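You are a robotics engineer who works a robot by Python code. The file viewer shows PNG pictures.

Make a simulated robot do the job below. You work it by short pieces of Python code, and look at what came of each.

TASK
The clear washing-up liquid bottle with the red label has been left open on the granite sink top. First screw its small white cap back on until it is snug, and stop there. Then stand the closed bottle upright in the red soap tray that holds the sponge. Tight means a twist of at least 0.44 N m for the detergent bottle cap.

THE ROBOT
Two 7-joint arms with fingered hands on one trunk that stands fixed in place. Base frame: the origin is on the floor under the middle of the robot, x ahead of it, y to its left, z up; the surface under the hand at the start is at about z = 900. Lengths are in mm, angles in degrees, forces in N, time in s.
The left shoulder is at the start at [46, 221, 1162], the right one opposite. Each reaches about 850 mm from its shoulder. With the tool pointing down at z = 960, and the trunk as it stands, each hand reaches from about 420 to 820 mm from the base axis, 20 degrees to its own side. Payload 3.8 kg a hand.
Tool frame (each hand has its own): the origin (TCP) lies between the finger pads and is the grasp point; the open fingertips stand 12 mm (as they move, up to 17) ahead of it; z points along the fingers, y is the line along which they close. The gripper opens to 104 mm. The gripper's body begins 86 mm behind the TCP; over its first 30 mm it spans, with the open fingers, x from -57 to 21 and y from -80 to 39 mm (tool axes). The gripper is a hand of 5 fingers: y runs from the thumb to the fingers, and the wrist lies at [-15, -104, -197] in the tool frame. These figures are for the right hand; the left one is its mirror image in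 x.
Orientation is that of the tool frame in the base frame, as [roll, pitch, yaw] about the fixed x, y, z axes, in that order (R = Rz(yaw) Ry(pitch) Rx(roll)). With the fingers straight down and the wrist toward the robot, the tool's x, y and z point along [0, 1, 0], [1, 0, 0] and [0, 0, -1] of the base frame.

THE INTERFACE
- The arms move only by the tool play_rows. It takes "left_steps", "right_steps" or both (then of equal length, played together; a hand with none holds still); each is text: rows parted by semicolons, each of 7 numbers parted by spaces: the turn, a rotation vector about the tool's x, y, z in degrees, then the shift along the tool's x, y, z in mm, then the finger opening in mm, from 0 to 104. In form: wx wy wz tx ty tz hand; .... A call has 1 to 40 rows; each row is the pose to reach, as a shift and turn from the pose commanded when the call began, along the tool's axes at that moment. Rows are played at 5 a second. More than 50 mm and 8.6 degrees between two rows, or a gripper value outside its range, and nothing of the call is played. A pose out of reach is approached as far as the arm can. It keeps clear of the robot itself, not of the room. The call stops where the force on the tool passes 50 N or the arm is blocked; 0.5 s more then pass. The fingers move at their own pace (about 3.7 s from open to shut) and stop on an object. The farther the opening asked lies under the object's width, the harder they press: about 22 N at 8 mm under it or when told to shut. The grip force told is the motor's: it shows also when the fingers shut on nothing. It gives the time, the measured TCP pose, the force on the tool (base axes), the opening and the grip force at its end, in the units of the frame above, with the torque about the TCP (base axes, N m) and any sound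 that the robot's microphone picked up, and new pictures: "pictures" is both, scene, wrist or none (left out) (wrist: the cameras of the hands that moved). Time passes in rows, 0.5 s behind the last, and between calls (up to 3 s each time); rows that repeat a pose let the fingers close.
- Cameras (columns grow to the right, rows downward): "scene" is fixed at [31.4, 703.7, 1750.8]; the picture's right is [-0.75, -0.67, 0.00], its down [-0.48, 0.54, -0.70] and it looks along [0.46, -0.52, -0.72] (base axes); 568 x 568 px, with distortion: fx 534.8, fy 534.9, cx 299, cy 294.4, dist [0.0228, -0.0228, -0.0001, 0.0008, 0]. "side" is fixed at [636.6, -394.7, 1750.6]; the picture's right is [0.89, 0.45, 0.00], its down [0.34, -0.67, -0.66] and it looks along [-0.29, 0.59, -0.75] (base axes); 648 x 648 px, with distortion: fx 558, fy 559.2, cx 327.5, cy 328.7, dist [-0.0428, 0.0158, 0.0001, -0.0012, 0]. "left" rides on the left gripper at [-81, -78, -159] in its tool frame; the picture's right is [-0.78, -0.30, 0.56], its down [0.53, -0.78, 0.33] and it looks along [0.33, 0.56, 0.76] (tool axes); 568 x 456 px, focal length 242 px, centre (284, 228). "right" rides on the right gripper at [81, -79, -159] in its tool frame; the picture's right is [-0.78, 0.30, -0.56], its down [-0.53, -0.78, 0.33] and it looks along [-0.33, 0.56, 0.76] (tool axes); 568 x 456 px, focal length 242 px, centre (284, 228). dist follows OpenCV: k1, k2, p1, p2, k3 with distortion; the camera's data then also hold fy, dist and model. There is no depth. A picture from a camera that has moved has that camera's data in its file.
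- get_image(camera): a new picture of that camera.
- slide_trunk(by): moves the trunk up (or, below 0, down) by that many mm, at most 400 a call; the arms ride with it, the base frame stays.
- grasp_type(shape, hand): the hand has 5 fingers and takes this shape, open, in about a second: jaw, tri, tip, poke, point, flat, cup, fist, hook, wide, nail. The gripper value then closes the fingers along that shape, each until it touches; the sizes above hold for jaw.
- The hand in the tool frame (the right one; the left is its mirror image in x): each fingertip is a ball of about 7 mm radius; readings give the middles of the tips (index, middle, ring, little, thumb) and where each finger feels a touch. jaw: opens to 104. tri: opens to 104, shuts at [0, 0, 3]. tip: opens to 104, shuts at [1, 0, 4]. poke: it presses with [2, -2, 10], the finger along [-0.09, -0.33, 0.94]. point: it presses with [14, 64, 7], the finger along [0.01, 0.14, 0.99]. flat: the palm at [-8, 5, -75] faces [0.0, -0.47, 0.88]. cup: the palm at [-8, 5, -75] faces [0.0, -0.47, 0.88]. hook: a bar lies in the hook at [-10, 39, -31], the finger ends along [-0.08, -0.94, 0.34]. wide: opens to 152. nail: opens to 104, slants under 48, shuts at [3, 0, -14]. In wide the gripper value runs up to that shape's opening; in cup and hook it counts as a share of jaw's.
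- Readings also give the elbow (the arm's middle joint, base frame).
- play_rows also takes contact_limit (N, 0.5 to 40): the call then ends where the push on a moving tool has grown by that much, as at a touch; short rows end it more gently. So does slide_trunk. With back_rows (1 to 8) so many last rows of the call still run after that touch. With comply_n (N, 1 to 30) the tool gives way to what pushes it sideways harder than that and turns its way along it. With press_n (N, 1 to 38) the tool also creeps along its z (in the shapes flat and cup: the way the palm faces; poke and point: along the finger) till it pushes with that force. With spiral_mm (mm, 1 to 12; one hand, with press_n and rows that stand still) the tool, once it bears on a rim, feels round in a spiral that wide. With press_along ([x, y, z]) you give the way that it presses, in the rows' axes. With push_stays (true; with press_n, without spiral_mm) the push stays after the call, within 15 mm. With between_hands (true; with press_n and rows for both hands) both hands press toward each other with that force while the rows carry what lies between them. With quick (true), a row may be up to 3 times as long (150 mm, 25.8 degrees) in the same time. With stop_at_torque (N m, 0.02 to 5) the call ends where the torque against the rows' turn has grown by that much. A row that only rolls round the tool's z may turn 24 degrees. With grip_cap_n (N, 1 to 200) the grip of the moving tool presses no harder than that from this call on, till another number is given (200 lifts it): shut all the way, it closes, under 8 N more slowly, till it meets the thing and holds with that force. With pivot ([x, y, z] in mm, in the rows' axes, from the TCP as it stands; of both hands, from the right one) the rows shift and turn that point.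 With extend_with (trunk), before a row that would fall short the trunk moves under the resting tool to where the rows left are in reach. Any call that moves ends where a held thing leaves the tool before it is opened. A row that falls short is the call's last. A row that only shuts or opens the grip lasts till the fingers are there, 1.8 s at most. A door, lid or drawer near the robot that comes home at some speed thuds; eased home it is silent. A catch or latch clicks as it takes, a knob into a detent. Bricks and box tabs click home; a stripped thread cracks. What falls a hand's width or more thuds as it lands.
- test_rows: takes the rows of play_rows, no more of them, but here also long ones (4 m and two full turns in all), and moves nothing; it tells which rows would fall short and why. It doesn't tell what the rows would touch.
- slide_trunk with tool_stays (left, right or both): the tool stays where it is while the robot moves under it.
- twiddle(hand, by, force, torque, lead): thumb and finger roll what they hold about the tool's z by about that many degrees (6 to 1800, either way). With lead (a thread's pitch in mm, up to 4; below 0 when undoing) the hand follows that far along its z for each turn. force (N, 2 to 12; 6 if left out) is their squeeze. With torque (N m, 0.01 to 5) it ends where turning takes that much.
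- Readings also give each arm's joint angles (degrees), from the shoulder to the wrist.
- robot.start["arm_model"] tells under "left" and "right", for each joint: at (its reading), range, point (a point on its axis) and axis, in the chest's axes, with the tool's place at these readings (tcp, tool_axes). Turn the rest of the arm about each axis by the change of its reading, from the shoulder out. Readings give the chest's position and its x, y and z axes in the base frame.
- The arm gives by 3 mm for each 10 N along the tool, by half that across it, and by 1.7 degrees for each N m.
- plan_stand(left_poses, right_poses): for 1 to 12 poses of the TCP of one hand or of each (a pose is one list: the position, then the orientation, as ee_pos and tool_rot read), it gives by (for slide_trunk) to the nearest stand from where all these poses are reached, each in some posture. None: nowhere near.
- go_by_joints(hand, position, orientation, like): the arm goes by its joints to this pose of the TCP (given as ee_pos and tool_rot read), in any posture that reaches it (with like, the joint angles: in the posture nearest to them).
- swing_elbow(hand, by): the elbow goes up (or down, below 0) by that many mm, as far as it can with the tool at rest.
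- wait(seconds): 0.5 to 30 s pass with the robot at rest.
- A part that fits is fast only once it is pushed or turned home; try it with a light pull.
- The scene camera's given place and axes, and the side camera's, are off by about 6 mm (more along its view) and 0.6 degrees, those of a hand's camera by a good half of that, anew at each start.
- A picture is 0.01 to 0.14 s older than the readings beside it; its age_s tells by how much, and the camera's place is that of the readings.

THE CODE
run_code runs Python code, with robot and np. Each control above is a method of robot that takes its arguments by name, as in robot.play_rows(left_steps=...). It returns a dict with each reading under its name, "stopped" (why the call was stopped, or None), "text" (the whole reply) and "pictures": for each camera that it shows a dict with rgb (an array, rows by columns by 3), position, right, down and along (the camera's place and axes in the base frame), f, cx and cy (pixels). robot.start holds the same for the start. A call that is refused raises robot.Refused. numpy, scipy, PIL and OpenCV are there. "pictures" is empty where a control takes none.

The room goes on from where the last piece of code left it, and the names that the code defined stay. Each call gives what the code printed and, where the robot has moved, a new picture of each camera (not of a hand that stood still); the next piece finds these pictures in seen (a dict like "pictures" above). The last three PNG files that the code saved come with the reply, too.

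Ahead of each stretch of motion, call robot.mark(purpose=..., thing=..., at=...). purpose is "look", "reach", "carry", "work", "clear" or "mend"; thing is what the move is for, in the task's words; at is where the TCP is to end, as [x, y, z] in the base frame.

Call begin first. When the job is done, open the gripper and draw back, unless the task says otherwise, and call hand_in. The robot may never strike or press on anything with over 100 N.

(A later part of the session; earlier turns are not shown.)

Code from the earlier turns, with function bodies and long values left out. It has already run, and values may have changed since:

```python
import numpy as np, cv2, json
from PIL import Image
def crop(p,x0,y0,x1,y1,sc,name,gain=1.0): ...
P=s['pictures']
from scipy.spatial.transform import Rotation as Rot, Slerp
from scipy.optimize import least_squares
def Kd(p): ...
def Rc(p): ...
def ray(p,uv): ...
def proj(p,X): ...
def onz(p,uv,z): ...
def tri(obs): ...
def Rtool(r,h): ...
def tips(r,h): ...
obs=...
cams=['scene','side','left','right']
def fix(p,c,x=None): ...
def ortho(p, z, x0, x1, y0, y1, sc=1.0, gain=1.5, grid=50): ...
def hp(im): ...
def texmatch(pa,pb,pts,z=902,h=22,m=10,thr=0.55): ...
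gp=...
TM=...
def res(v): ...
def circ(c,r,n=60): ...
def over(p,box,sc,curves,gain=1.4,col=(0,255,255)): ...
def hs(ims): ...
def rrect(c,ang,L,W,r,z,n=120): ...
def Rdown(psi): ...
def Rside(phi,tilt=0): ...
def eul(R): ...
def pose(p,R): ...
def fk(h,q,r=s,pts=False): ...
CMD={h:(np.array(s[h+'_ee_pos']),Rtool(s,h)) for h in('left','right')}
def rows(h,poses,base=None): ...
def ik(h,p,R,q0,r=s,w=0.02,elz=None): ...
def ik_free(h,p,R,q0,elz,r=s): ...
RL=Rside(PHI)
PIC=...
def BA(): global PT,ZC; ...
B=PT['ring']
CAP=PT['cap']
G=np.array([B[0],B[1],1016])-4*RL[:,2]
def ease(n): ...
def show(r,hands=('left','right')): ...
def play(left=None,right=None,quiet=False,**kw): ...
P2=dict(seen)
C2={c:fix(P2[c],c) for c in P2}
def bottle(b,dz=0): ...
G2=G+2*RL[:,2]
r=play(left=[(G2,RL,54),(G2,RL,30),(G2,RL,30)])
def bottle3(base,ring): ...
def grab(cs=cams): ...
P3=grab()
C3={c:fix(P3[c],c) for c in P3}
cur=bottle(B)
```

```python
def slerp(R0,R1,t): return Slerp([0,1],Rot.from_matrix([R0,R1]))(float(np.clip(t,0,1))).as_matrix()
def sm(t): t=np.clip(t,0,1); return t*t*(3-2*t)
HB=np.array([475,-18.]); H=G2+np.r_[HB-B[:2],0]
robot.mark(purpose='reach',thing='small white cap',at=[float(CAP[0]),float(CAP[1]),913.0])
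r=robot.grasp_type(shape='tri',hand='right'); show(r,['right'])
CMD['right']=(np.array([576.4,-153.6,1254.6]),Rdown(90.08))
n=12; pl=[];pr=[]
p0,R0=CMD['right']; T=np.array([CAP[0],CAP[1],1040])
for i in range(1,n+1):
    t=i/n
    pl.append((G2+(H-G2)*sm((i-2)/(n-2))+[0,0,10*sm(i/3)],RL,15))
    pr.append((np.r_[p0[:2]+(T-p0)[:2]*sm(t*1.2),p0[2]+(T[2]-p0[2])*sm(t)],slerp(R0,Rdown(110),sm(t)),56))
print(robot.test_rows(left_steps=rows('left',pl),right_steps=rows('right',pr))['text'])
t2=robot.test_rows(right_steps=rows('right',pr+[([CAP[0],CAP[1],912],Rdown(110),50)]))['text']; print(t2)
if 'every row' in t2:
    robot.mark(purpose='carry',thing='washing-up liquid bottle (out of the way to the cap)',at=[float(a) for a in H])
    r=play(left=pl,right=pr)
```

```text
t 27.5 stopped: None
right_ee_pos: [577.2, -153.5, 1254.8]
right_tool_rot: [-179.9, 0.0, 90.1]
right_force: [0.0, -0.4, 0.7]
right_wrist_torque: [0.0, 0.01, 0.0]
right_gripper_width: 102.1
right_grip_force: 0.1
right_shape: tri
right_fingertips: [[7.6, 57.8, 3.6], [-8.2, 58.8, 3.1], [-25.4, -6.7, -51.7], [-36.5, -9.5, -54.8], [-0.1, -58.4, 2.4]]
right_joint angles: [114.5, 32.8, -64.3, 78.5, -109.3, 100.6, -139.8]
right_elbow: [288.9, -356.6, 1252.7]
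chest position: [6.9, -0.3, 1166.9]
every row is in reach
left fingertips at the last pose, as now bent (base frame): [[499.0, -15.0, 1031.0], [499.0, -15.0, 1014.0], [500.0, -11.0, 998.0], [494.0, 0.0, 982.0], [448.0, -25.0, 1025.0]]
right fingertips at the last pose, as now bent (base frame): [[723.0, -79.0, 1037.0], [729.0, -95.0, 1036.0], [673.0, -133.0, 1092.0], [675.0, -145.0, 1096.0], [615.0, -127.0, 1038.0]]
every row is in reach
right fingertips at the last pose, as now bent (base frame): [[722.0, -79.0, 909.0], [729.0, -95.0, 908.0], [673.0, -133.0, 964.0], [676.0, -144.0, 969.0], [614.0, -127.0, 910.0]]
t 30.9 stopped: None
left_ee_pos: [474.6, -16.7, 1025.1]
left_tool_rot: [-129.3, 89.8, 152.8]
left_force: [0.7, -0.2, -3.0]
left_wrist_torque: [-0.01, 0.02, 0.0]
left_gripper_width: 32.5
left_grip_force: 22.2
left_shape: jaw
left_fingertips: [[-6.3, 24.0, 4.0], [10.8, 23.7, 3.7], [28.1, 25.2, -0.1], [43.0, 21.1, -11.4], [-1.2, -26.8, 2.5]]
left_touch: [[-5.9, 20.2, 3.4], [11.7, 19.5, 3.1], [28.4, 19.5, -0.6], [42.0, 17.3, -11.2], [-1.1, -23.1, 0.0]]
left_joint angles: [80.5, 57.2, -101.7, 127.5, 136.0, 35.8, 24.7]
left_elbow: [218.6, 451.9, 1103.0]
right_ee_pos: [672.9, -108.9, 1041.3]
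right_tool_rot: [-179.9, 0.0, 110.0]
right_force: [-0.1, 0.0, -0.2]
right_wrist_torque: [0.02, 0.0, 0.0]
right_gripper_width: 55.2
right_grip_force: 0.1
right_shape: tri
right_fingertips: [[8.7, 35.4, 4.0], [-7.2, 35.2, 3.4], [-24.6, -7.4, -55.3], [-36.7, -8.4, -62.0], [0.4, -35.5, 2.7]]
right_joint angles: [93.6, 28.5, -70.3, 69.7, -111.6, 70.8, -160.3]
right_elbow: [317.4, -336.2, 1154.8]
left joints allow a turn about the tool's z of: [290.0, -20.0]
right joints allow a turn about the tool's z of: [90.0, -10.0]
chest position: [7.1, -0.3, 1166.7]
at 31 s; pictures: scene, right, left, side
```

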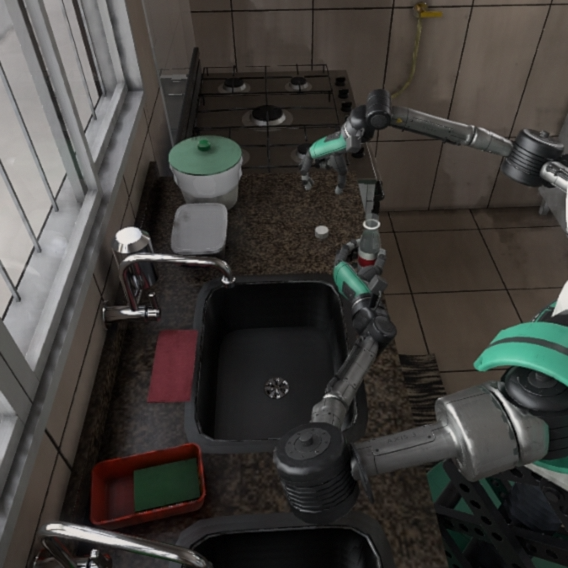

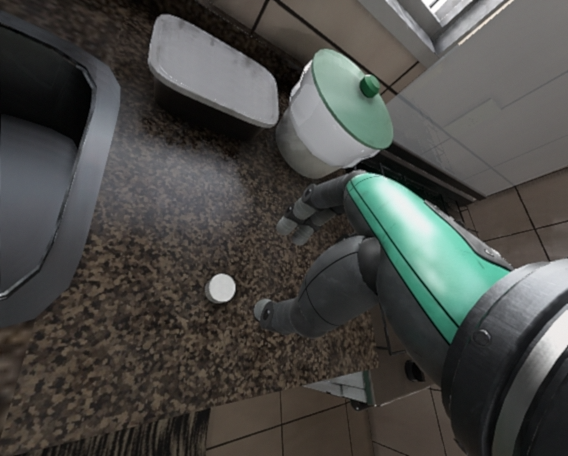

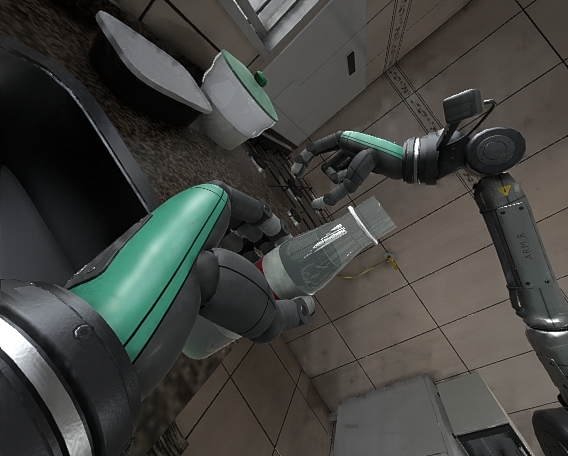

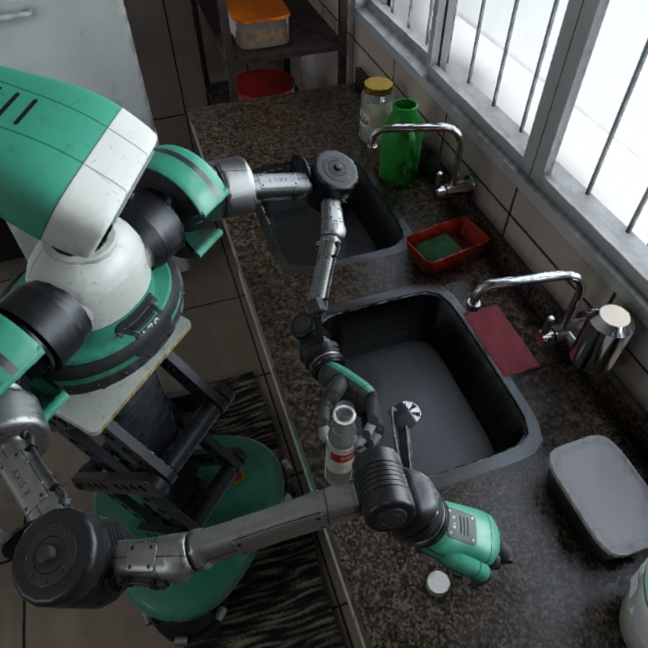

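```python
P4=dict(seen); r4=r
C4={c:fix(P4[c],c) for c in P4}
def blob(p,uv,rad,thr=150):
    x0,y0=int(uv[0])-rad,int(uv[1])-rad
    g=cv2.resize(p['rgb'][y0:y0+2*rad,x0:x0+2*rad].min(2),None,fx=8,fy=8,interpolation=cv2.INTER_CUBIC)
    cs,_=cv2.findContours((g>thr).astype(np.uint8),cv2.RETR_EXTERNAL,cv2.CHAIN_APPROX_NONE)
    c=max(cs,key=cv2.contourArea)[:,0]; return (c+.5)/8-.5+[x0,y0]
def fitcirc(p,uvs,z):
    W=np.array([onz(p,u,z) for u in uvs[::6]])[:,:2]
    so=least_squares(lambda v:np.linalg.norm(W-v[:2],axis=1)-v[2],np.r_[W.mean(0),16],loss='soft_l1',f_scale=.3); return so.x
cc=fitcirc(C4['right'],blob(P4['right'],(221,288),24),CAP[2]); print(cc)
PIC['right4']=(P4['right'],'right'); obs['cap'].append(('right4',tuple(proj(C4['right'],[cc[0],cc[1],CAP[2]])[0])))
o=texmatch(fix(P['side'],'side'),C4['right'],gp,z=ZC); print([(x,y,d.round(1).tolist()) for x,y,d,*_ in o]); TM+=[('side','right4',t[4],t[5]) for t in o]
o=texmatch(fix(P['right'],'right'),C4['right'],gp,z=ZC); print(len(o)); TM+=[('right','right4',t[4],t[5]) for t in o]
BA(); CAP=PT['cap']
C4={c:fix(P4[c],c) for c in P4}
cur=bottle([475,-17],10)
Image.fromarray(over(C4['left'],(170,180,420,370),5,cur)).save('a.png')
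Image.fromarray(hs([over(C4['side'],(305,390,390,500),8,cur),over(C4['scene'],(335,205,400,305),9,cur)])).save('b.png')
Image.fromarray(over(C4['right'],(190,190,330,340),7,[circ(CAP,16),circ([*CAP[:2],ZC],16),tips(r,'right')])).save('c.png')
```

```text
[ 672.65 -105.53   15.58]
[(660, -155, [1.1, 0.9]), (660, -20, [2.0, 1.8]), (705, -65, [1.2, 1.2]), (705, -20, [1.2, 1.2]), (705, 25, [1.2, 1.4]), (705, 70, [1.3, 1.3]), (750, -110, [1.2, 1.2]), (750, -65, [1.3, 1.4]), (750, -20, [1.2, 1.4]), (750, 25, [1.2, 1.3]), (750, 70, [2.0, 1.3]), (795, -65, [1.3, 1.4]), (795, -20, [1.2, 1.4]), (795, 25, [1.7, 1.9]), (840, -65, [1.3, 1.3]), (840, -20, [1.7, 1.6]), (780, 260, [1.4, 1.7])]
28
28.801599252224783 [[ 4.82  1.61  4.19  0.06 -0.11  0.03]
 [ 2.33 -0.04  1.34  0.31  0.01 -0.14]
 [-1.91  0.61  2.45  0.02  0.06 -0.08]
 [ 0.6   7.4   1.72 -0.03  0.21  0.01]] 899.6552526241626 [ 0.26  0.54  0.19  0.54  0.09  0.04 -0.16 -0.24  0.28 -0.48 -0.52 -0.11]
{'spA': array([491.27, 578.41, 929.79]), 'spB': array([435.68, 617.55, 928.97]), 'cap': array([ 670.81, -106.24,  915.81]), 'ring': array([ 572.47, -118.68, 1081.46])}
at 31 s; pictures: a.png, b.png, c.png
```

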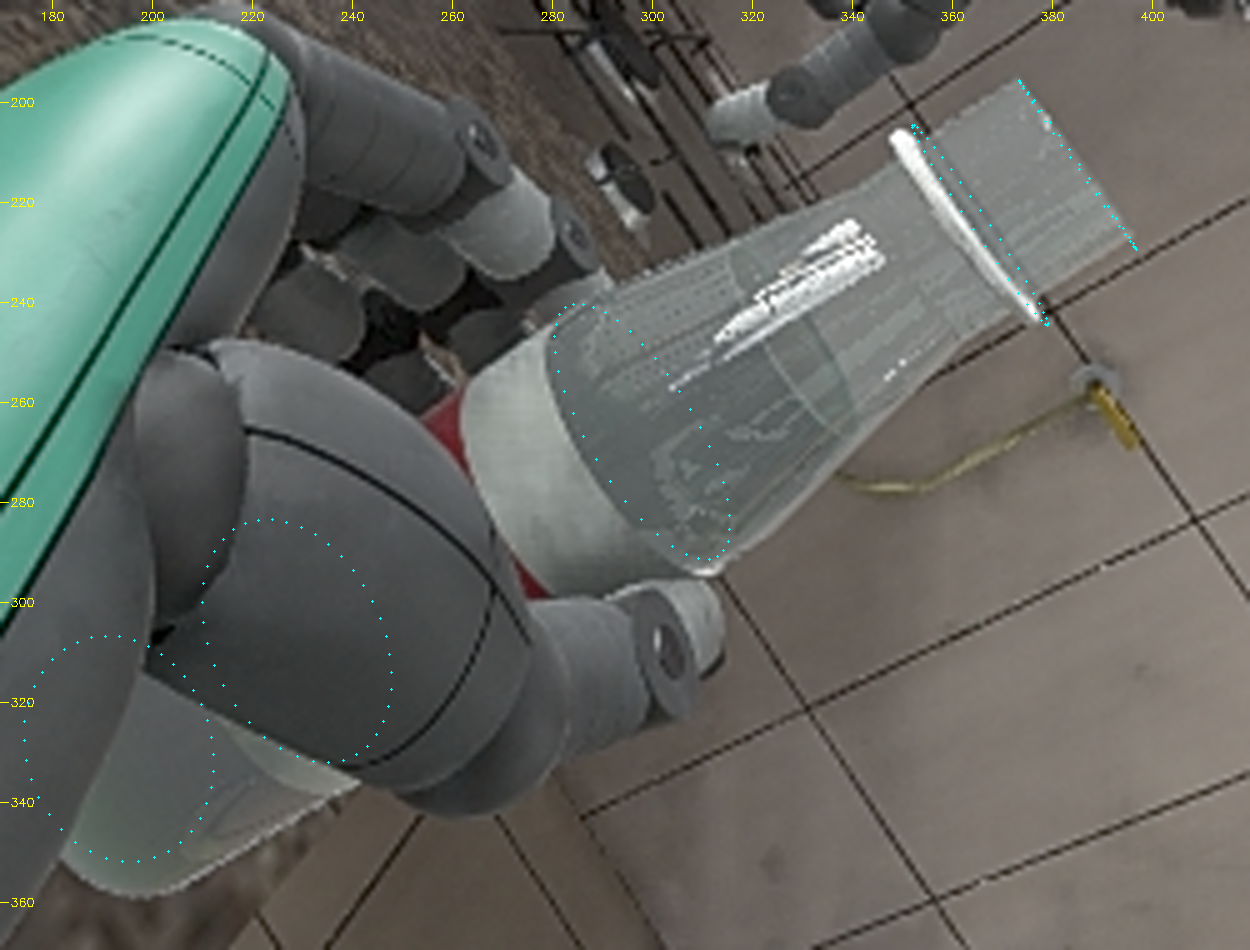

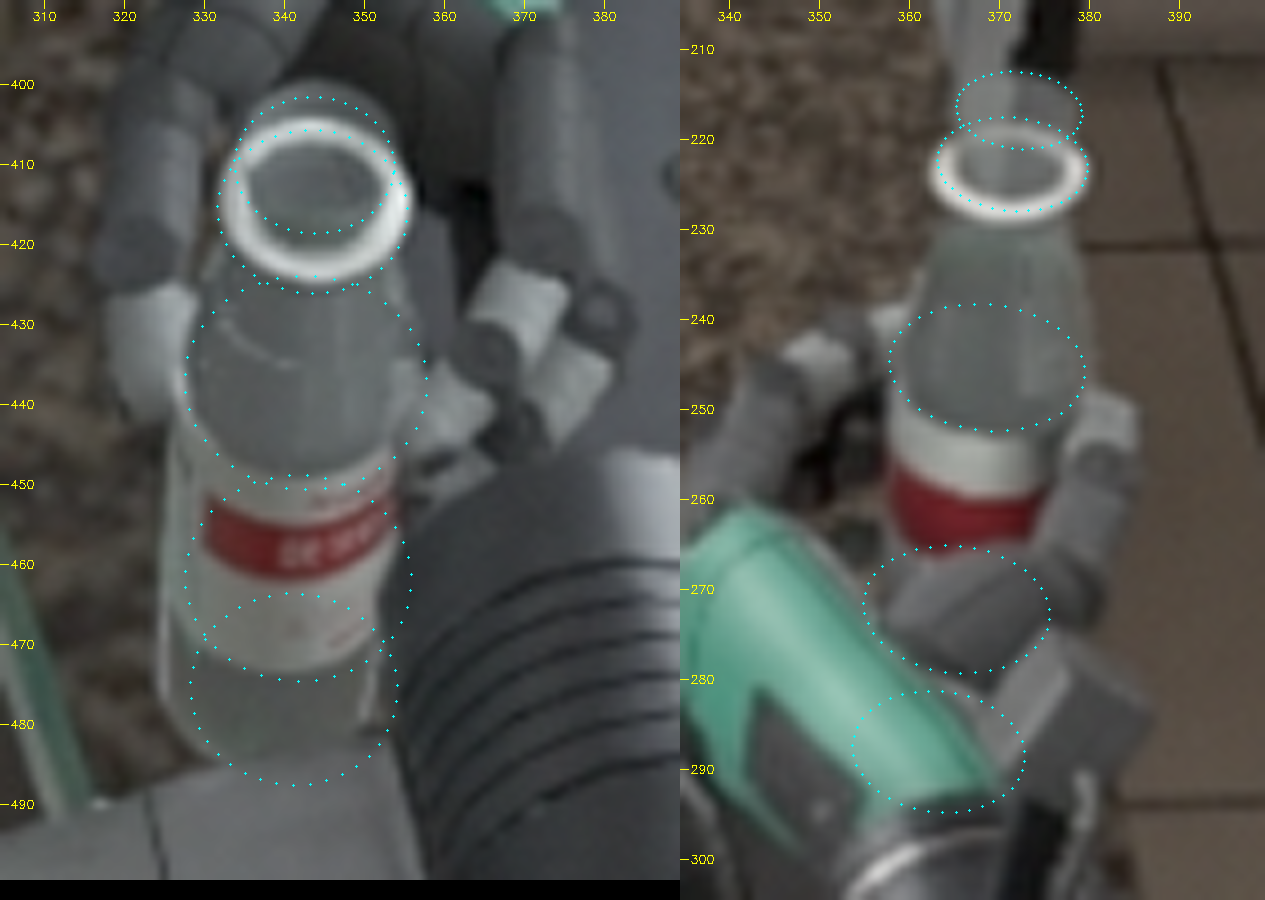

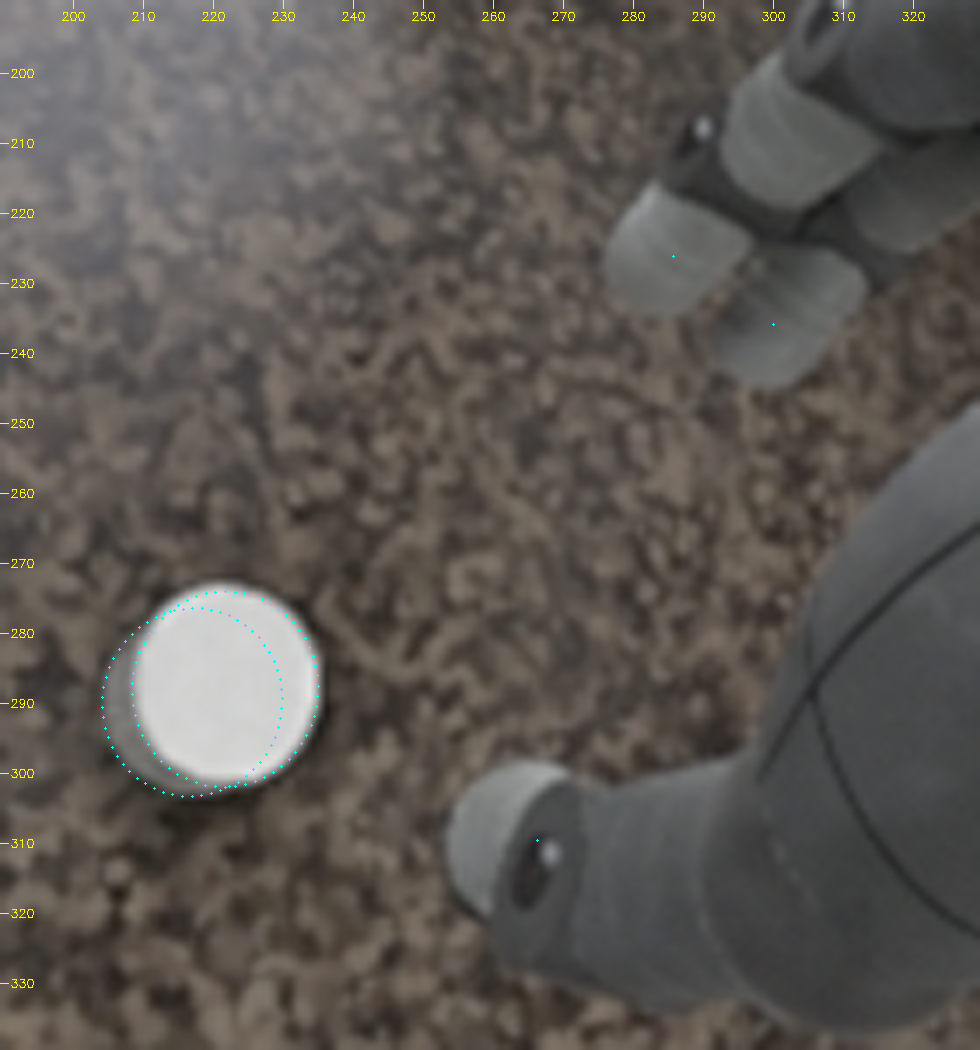

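```python
b0=np.array([475,-17,910.]); g0=np.array([475,-17,1091.4])
ring4,e=tri([(C4['side'],(343.8,414.3)),(C4['scene'],(371,223.7)),(C4['left'],(364,224.3))]); print(ring4,e)
def f(v):
    b=np.r_[v,ring4[2]-180.5]
    d=proj(C4['left'],b)[0]-proj(C4['left'],b0)[0]; d2=proj(C4['side'],b)[0]-proj(C4['side'],b0)[0]
    return [d[0]-1.7,d[1]-7.3,d2[0]+3.8,0.3*(d2[1]+1)]
so=least_squares(f,b0[:2]); base4=np.r_[so.x,ring4[2]-180.5]; print(base4,so.fun)
ax=(ring4-base4)/np.linalg.norm(ring4-base4); print(np.degrees(ax[:2]))
cur=bottle3(base4,ring4)
Image.fromarray(over(C4['left'],(170,180,420,370),5,cur)).save('a.png')
Image.fromarray(hs([over(C4['side'],(305,390,390,500),8,cur),over(C4['scene'],(335,205,400,305),9,cur)])).save('b.png')
print(Rtool(r4,'left').T@(base4+ax*116-r4['left_ee_pos']))
```

```text
[ 473.99  -14.51 1090.83] [array([-0.1,  0.1]), array([0.1, 0.1]), array([-0.1, -0.5])]
[468.62 -19.2  910.33] [-0.08 -0.16 -0.32  0.13]
[1.7  1.48]
[-1.13 -2.37 -1.03]
at 31 s; pictures: a.png, b.png
```

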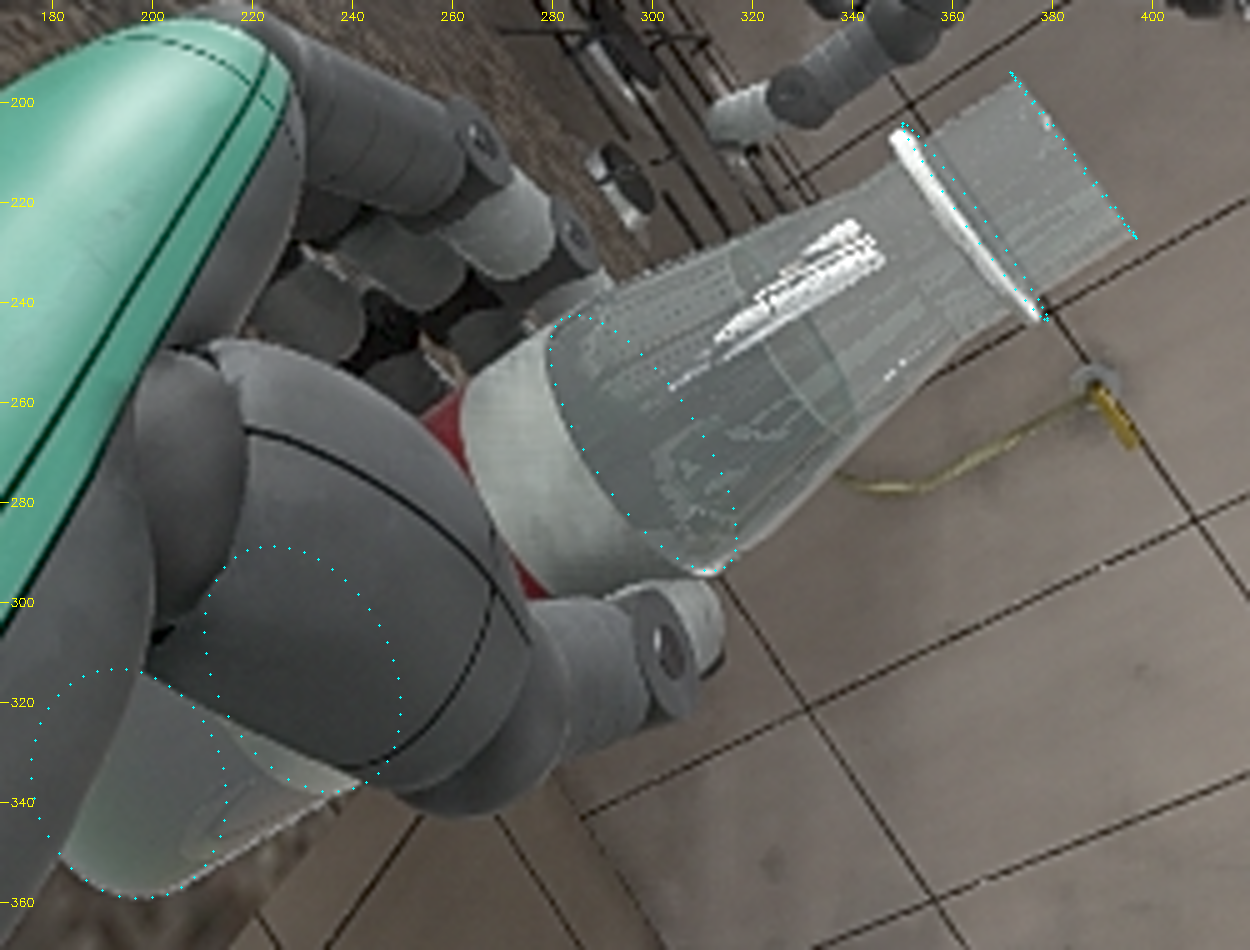

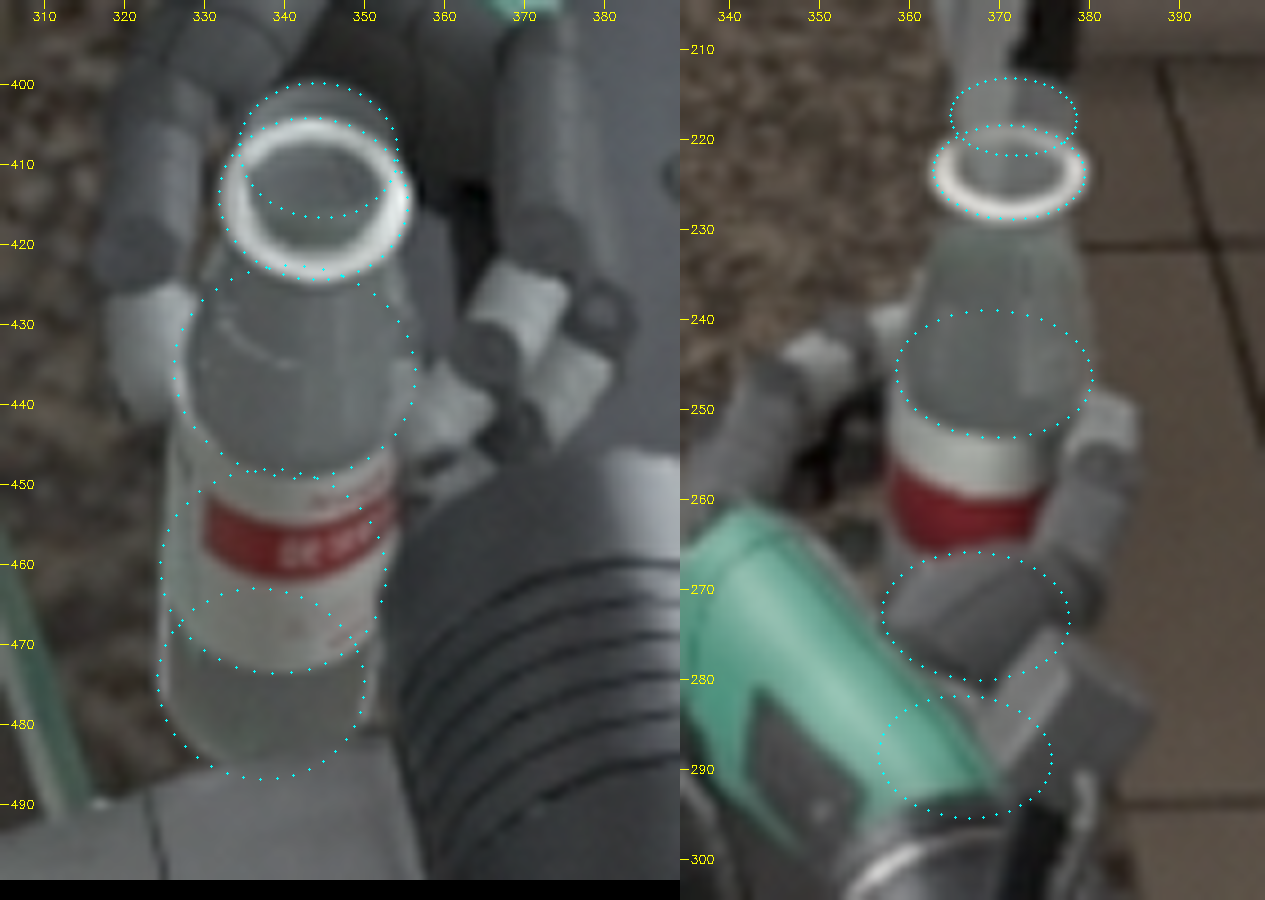

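```python
def align(a,b):
    v=np.cross(a,b); return Rot.from_rotvec(v/np.linalg.norm(v)*np.arcsin(np.linalg.norm(v))).as_matrix()
RL2=align(ax,[0,0,1])@RL
pL=CMD['left'][0]; pR=CMD['right'][0]; T=np.array([670.5,-105.5,921])
n=7
pl=[(pL+[0,0,-11*sm(i/n)],slerp(RL,RL2,sm(i/4)),15) for i in range(1,n+1)]
pr=[(pR+(T-pR)*sm(i/n),Rdown(110),48) for i in range(1,n+1)]
robot.mark(purpose='reach',thing='small white cap',at=[670.5,-105.5,912.5])
r=play(left=pl,right=pr)
P5=grab(); C5={c:fix(P5[c],c) for c in P5}; r5=r
Image.fromarray(over(C5['right'],(220,190,360,340),7,[circ(CAP,16),circ([*CAP[:2],ZC],16),tips(r,'right')])).save('c.png')
Image.fromarray(over(C5['scene'],(280,170,400,270),9,[circ(CAP,16),circ([*CAP[:2],ZC],16),tips(r,'right')])).save('b.png')
Image.fromarray(hs([P5['side']['rgb'],P5['left']['rgb']])).save('a.png')
```

```text
t 32.7 stopped: None
left_ee_pos: [475.5, -16.1, 1015.3]
left_tool_rot: [124.5, 88.1, 46.4]
left_force: [0.2, -0.2, -2.0]
left_wrist_torque: [0.01, 0.0, 0.02]
left_gripper_width: 32.6
left_grip_force: 21.9
left_shape: jaw
left_fingertips: [[-6.3, 24.0, 4.0], [10.8, 23.7, 3.7], [28.1, 25.2, -0.1], [43.0, 21.1, -11.4], [-0.5, -26.8, 3.0]]
left_touch: [[-5.7, 18.9, 2.9], [10.3, 18.6, 2.8], [28.3, 19.5, -1.5], [43.3, 17.6, -11.3], [0.2, -23.7, 0.2]]
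left_joint angles: [79.4, 56.7, -101.9, 126.2, 133.4, 35.8, 24.6]
left_elbow: [220.2, 446.8, 1100.1]
right_ee_pos: [669.5, -104.9, 921.5]
right_tool_rot: [-179.9, 0.0, 110.0]
right_force: [-0.6, -0.6, -0.5]
right_wrist_torque: [0.02, 0.0, 0.01]
right_gripper_width: 47.3
right_grip_force: 0.2
right_shape: tri
right_fingertips: [[8.9, 30.6, 4.6], [-9.1, 31.8, 4.0], [-25.2, -7.5, -54.8], [-36.7, -8.4, -62.0], [-0.4, -31.6, 3.3]]
right_joint angles: [83.4, 29.9, -75.0, 71.8, -117.5, 59.4, -156.8]
right_elbow: [306.2, -340.8, 1104.5]
left joints allow a turn about the tool's z of: [280.0, -20.0]
right joints allow a turn about the tool's z of: [90.0, -10.0]
chest position: [7.2, -0.3, 1166.7]
at 33 s; pictures: scene, right, left, side, c.png, b.png, a.png
```

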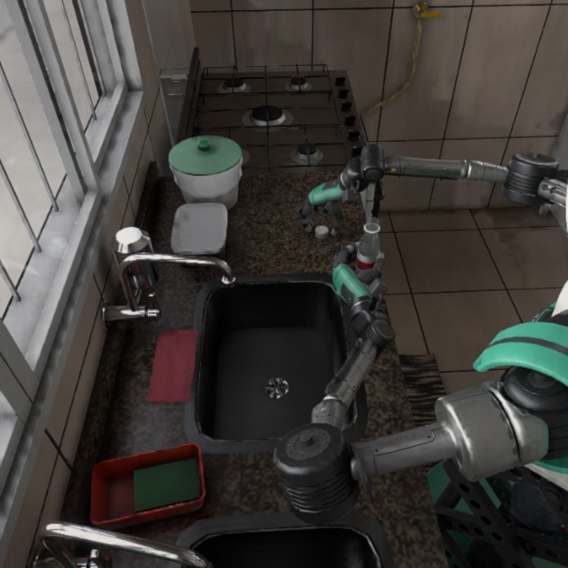

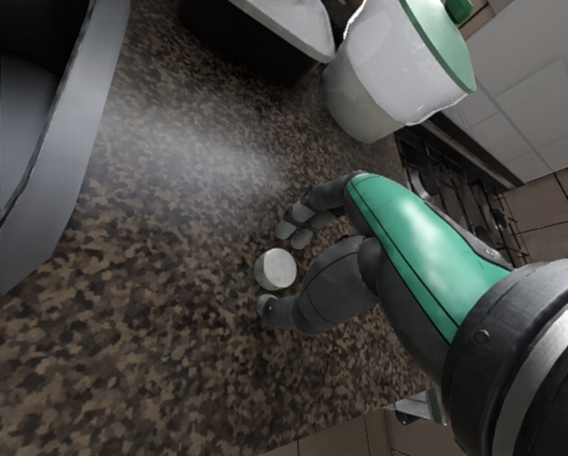

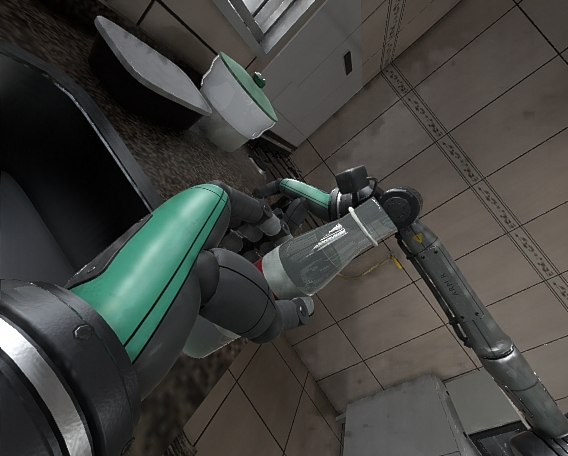

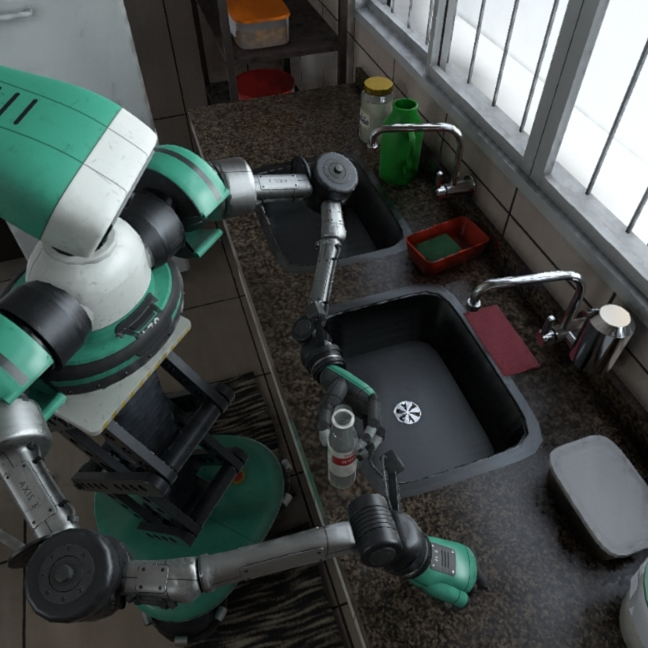

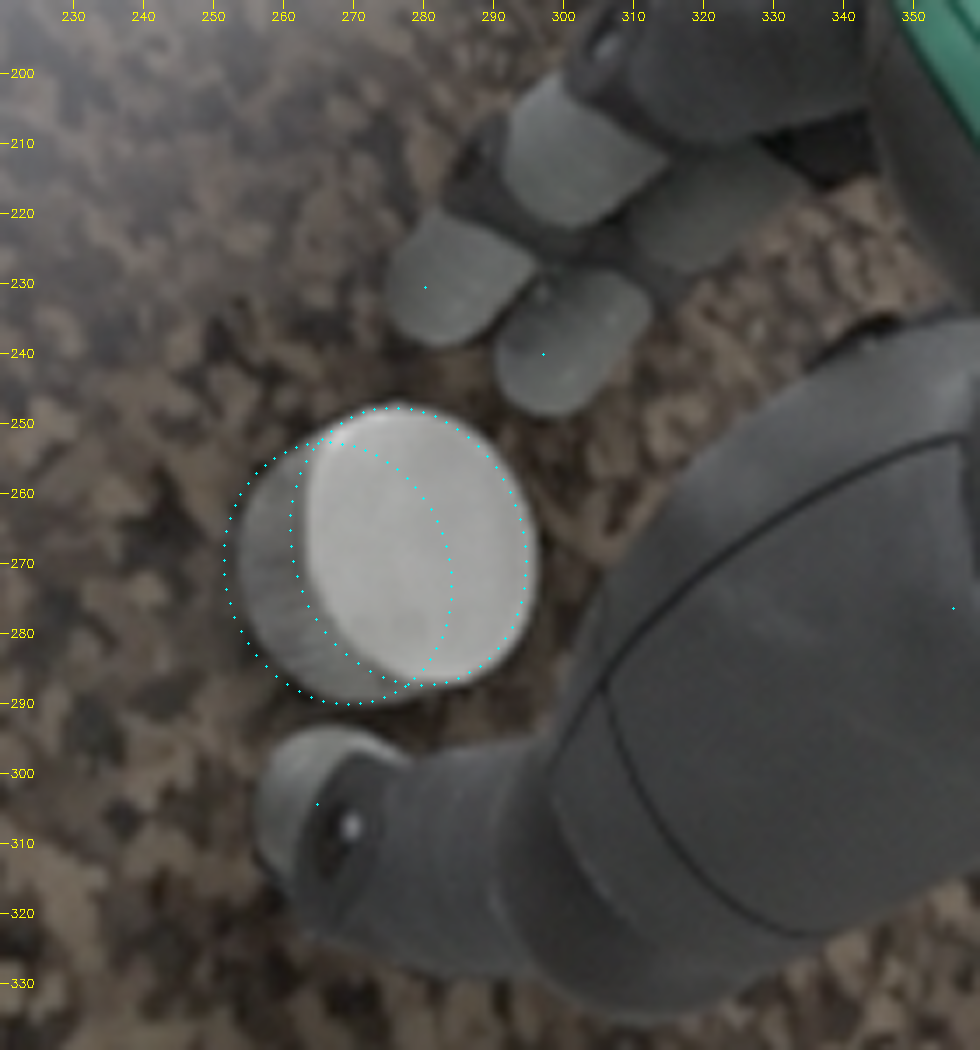

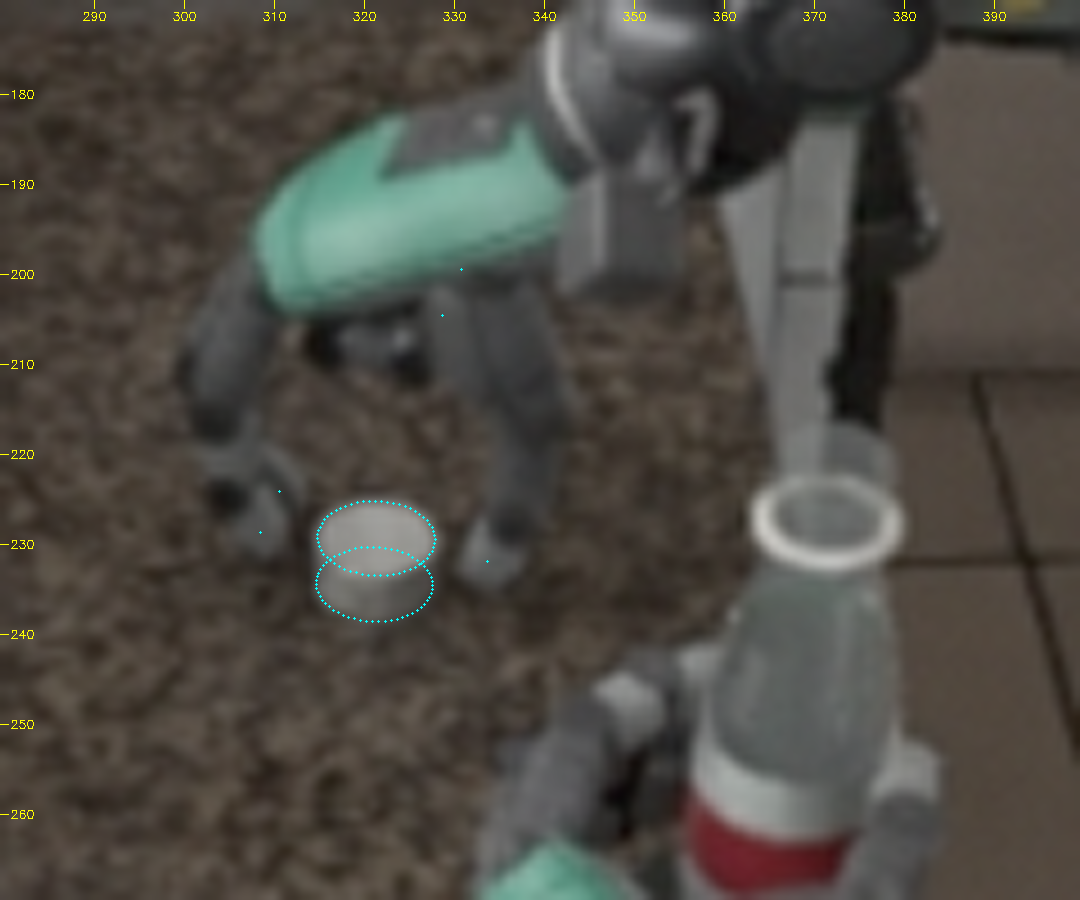

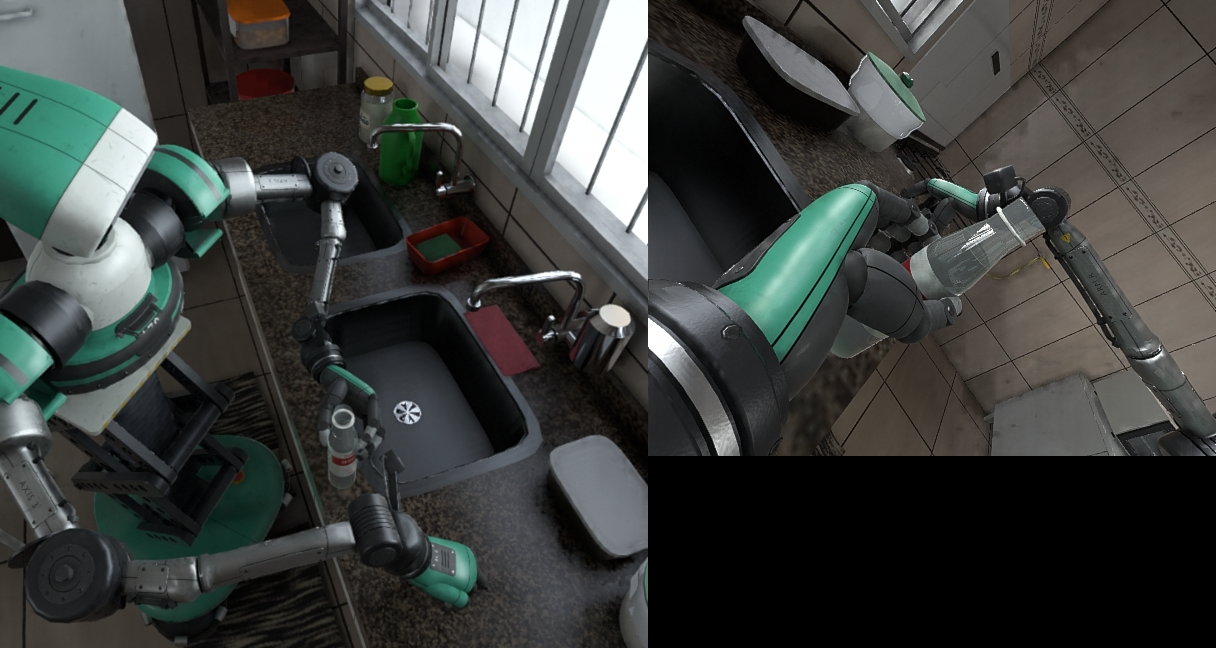

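```python
pL=CMD['left'][0]; pR=CMD['right'][0]; T=np.array([671.3,-106.8,912.3])
pl=[(pL+[0,0,-0.5*i],RL2,15) for i in (1,2,3)]
pr=[(pR+(T-pR)*t,Rdown(110),42) for t in (.45,.8,1)]
r=play(left=pl,right=pr)
if r['right_force'][2]<4:
    r=play(right=[(T,Rdown(110),10)]*2)
```

```text
t 37.3 stopped: None
left_ee_pos: [475.5, -17.2, 1015.4]
left_tool_rot: [115.2, 87.7, 37.1]
left_force: [0.9, 1.3, 4.3]
left_wrist_torque: [0.01, -0.04, 0.01]
left_gripper_width: 32.6
left_grip_force: 21.7
left_shape: jaw
left_fingertips: [[-7.1, 23.5, 3.4], [10.8, 23.7, 3.7], [27.7, 25.4, 0.9], [41.7, 21.7, -12.2], [-1.1, -27.3, 3.4]]
left_touch: [[-7.1, 19.8, 3.1], [10.2, 19.0, 2.9], [26.4, 20.7, -0.4], [41.9, 17.3, -10.7], [-0.8, -23.4, 0.5]]
left_joint angles: [78.9, 56.6, -101.8, 126.1, 132.5, 36.2, 24.9]
left_elbow: [221.5, 449.1, 1099.0]
right_ee_pos: [669.4, -106.7, 912.5]
right_tool_rot: [-179.9, 0.0, 110.0]
right_force: [0.3, -1.0, 1.7]
right_wrist_torque: [-0.04, -0.04, -0.02]
right_gripper_width: 41.9
right_grip_force: 0.0
right_shape: tri
right_fingertips: [[9.3, 28.2, 4.2], [-8.6, 27.8, 4.1], [-25.3, -7.0, -55.3], [-36.7, -8.4, -62.0], [0.3, -28.8, 2.7]]
right_touch: [[13.6, 29.0, 11.6], [-13.3, 27.6, 11.0], -, -, -]
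right_joint angles: [82.5, 30.1, -75.3, 71.5, -117.9, 58.2, -156.9]
right_elbow: [307.0, -343.3, 1101.3]
left joints allow a turn about the tool's z of: [280.0, -20.0]
right joints allow a turn about the tool's z of: [90.0, -10.0]
chest position: [6.6, -0.1, 1166.7]
t 38.8 stopped: None
right_ee_pos: [669.5, -106.6, 912.7]
right_tool_rot: [-180.0, 0.0, 110.0]
right_force: [-0.5, 1.3, 1.5]
right_mean force: [0.14, -0.07, 1.15]
right_wrist_torque: [0.03, -0.03, -0.01]
right_gripper_width: 20.5
right_grip_force: 22.7
right_shape: tri
right_fingertips: [[9.2, 18.7, 3.8], [-7.5, 17.9, 4.1], [-25.5, -7.0, -61.7], [-36.7, -8.2, -67.1], [-0.3, -19.7, 2.5]]
right_touch: [[7.0, 14.8, 4.9], [-6.8, 14.0, 3.4], -, -, [0.1, -14.9, 3.5]]
right_joint angles: [82.5, 30.1, -75.3, 71.5, -117.9, 58.2, -156.9]
right_elbow: [307.0, -343.3, 1101.3]
right joints allow a turn about the tool's z of: [90.0, -10.0]
chest position: [6.7, -0.1, 1166.7]
at 39 s; pictures: scene, right, side
```

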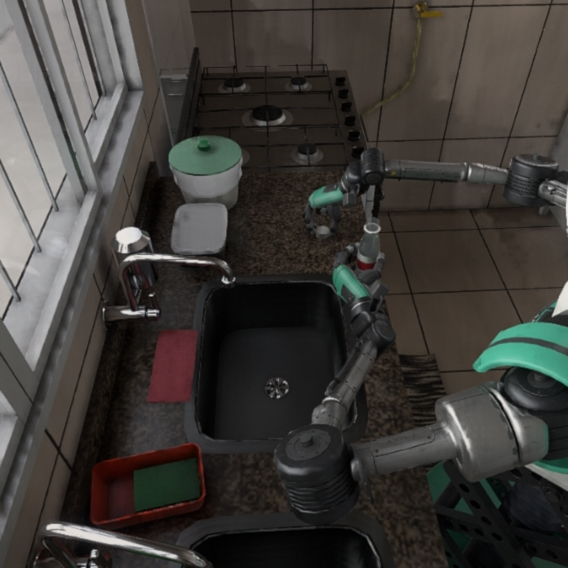

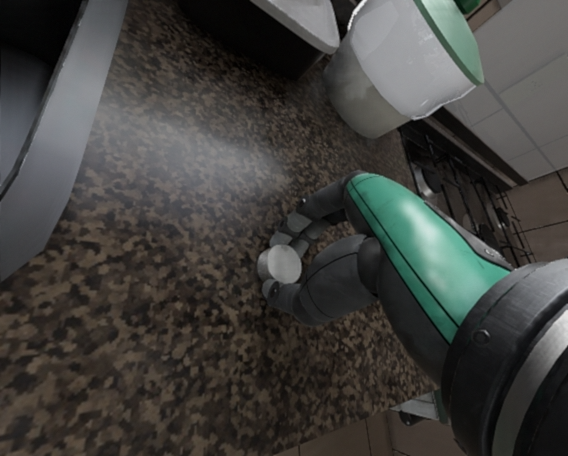

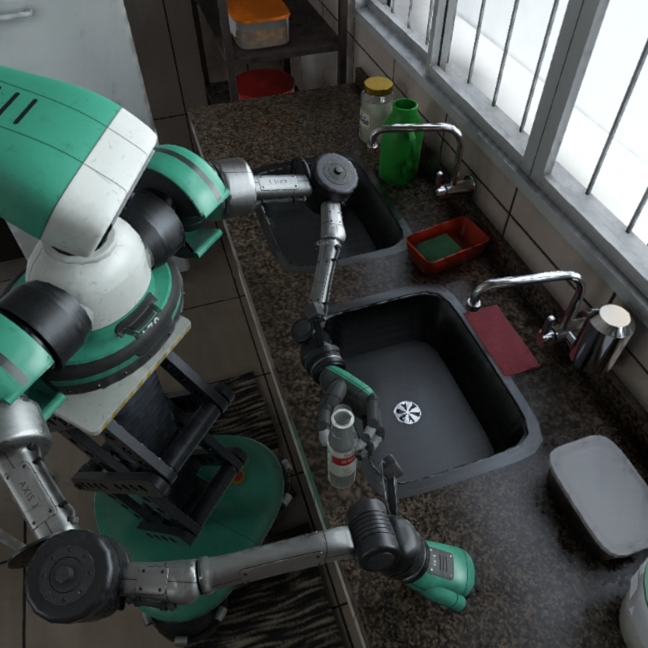

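```python
P6=grab(); C6={c:fix(P6[c],c) for c in P6}; r6=r
N=np.array([472.7,-16.3])
cur=bottle3(np.r_[N,899.7],np.r_[N,1081])
Image.fromarray(over(C6['left'],(170,180,420,370),5,cur)).save('a.png')
Image.fromarray(hs([over(C6['side'],(305,390,390,500),8,cur),over(C6['scene'],(335,205,400,305),9,cur)])).save('b.png')
pR=CMD['right'][0]
def carry(psi,N,zt=1122):
    n=14; out=[]
    for i in range(1,n+1):
        t=i/n; z=pR[2]+(1140-pR[2])*sm(t/0.62)+(zt-1140)*sm((t-.75)/.25)
        out.append((np.r_[pR[:2]+(N-pR[:2])*sm((t-.33)/.62),z],Rdown(110+(psi-110)*sm((t-.4)/.6)),10))
    return out
pr=carry(140,N)
for p in pr: print(p[0].round(0),end=' ')
print(robot.test_rows(right_steps=rows('right',pr+[(np.r_[N,1096],Rdown(a),10) for a in range(140,-21,-10)]))['text'])
```

```text
[ 671. -107.  921.] [ 671. -107.  943.] [ 671. -107.  975.] [ 671. -107. 1013.] [ 670. -106. 1052.] [ 658. -101. 1088.] [ 635.  -90. 1118.] [ 604.  -76. 1136.] [ 571.  -61. 1140.] [ 537.  -46. 1140.] [ 507.  -32. 1139.] [ 485.  -22. 1133.] [ 473.  -17. 1126.] [ 473.  -16. 1122.] every row is in reach
right fingertips at the last pose, as now bent (base frame): [[474.0, -36.0, 1092.0], [458.0, -30.0, 1092.0], [450.0, -4.0, 1162.0], [439.0, 1.0, 1167.0], [479.0, 2.0, 1093.0]]
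at 43 s; pictures: scene, side, a.png, b.png
```

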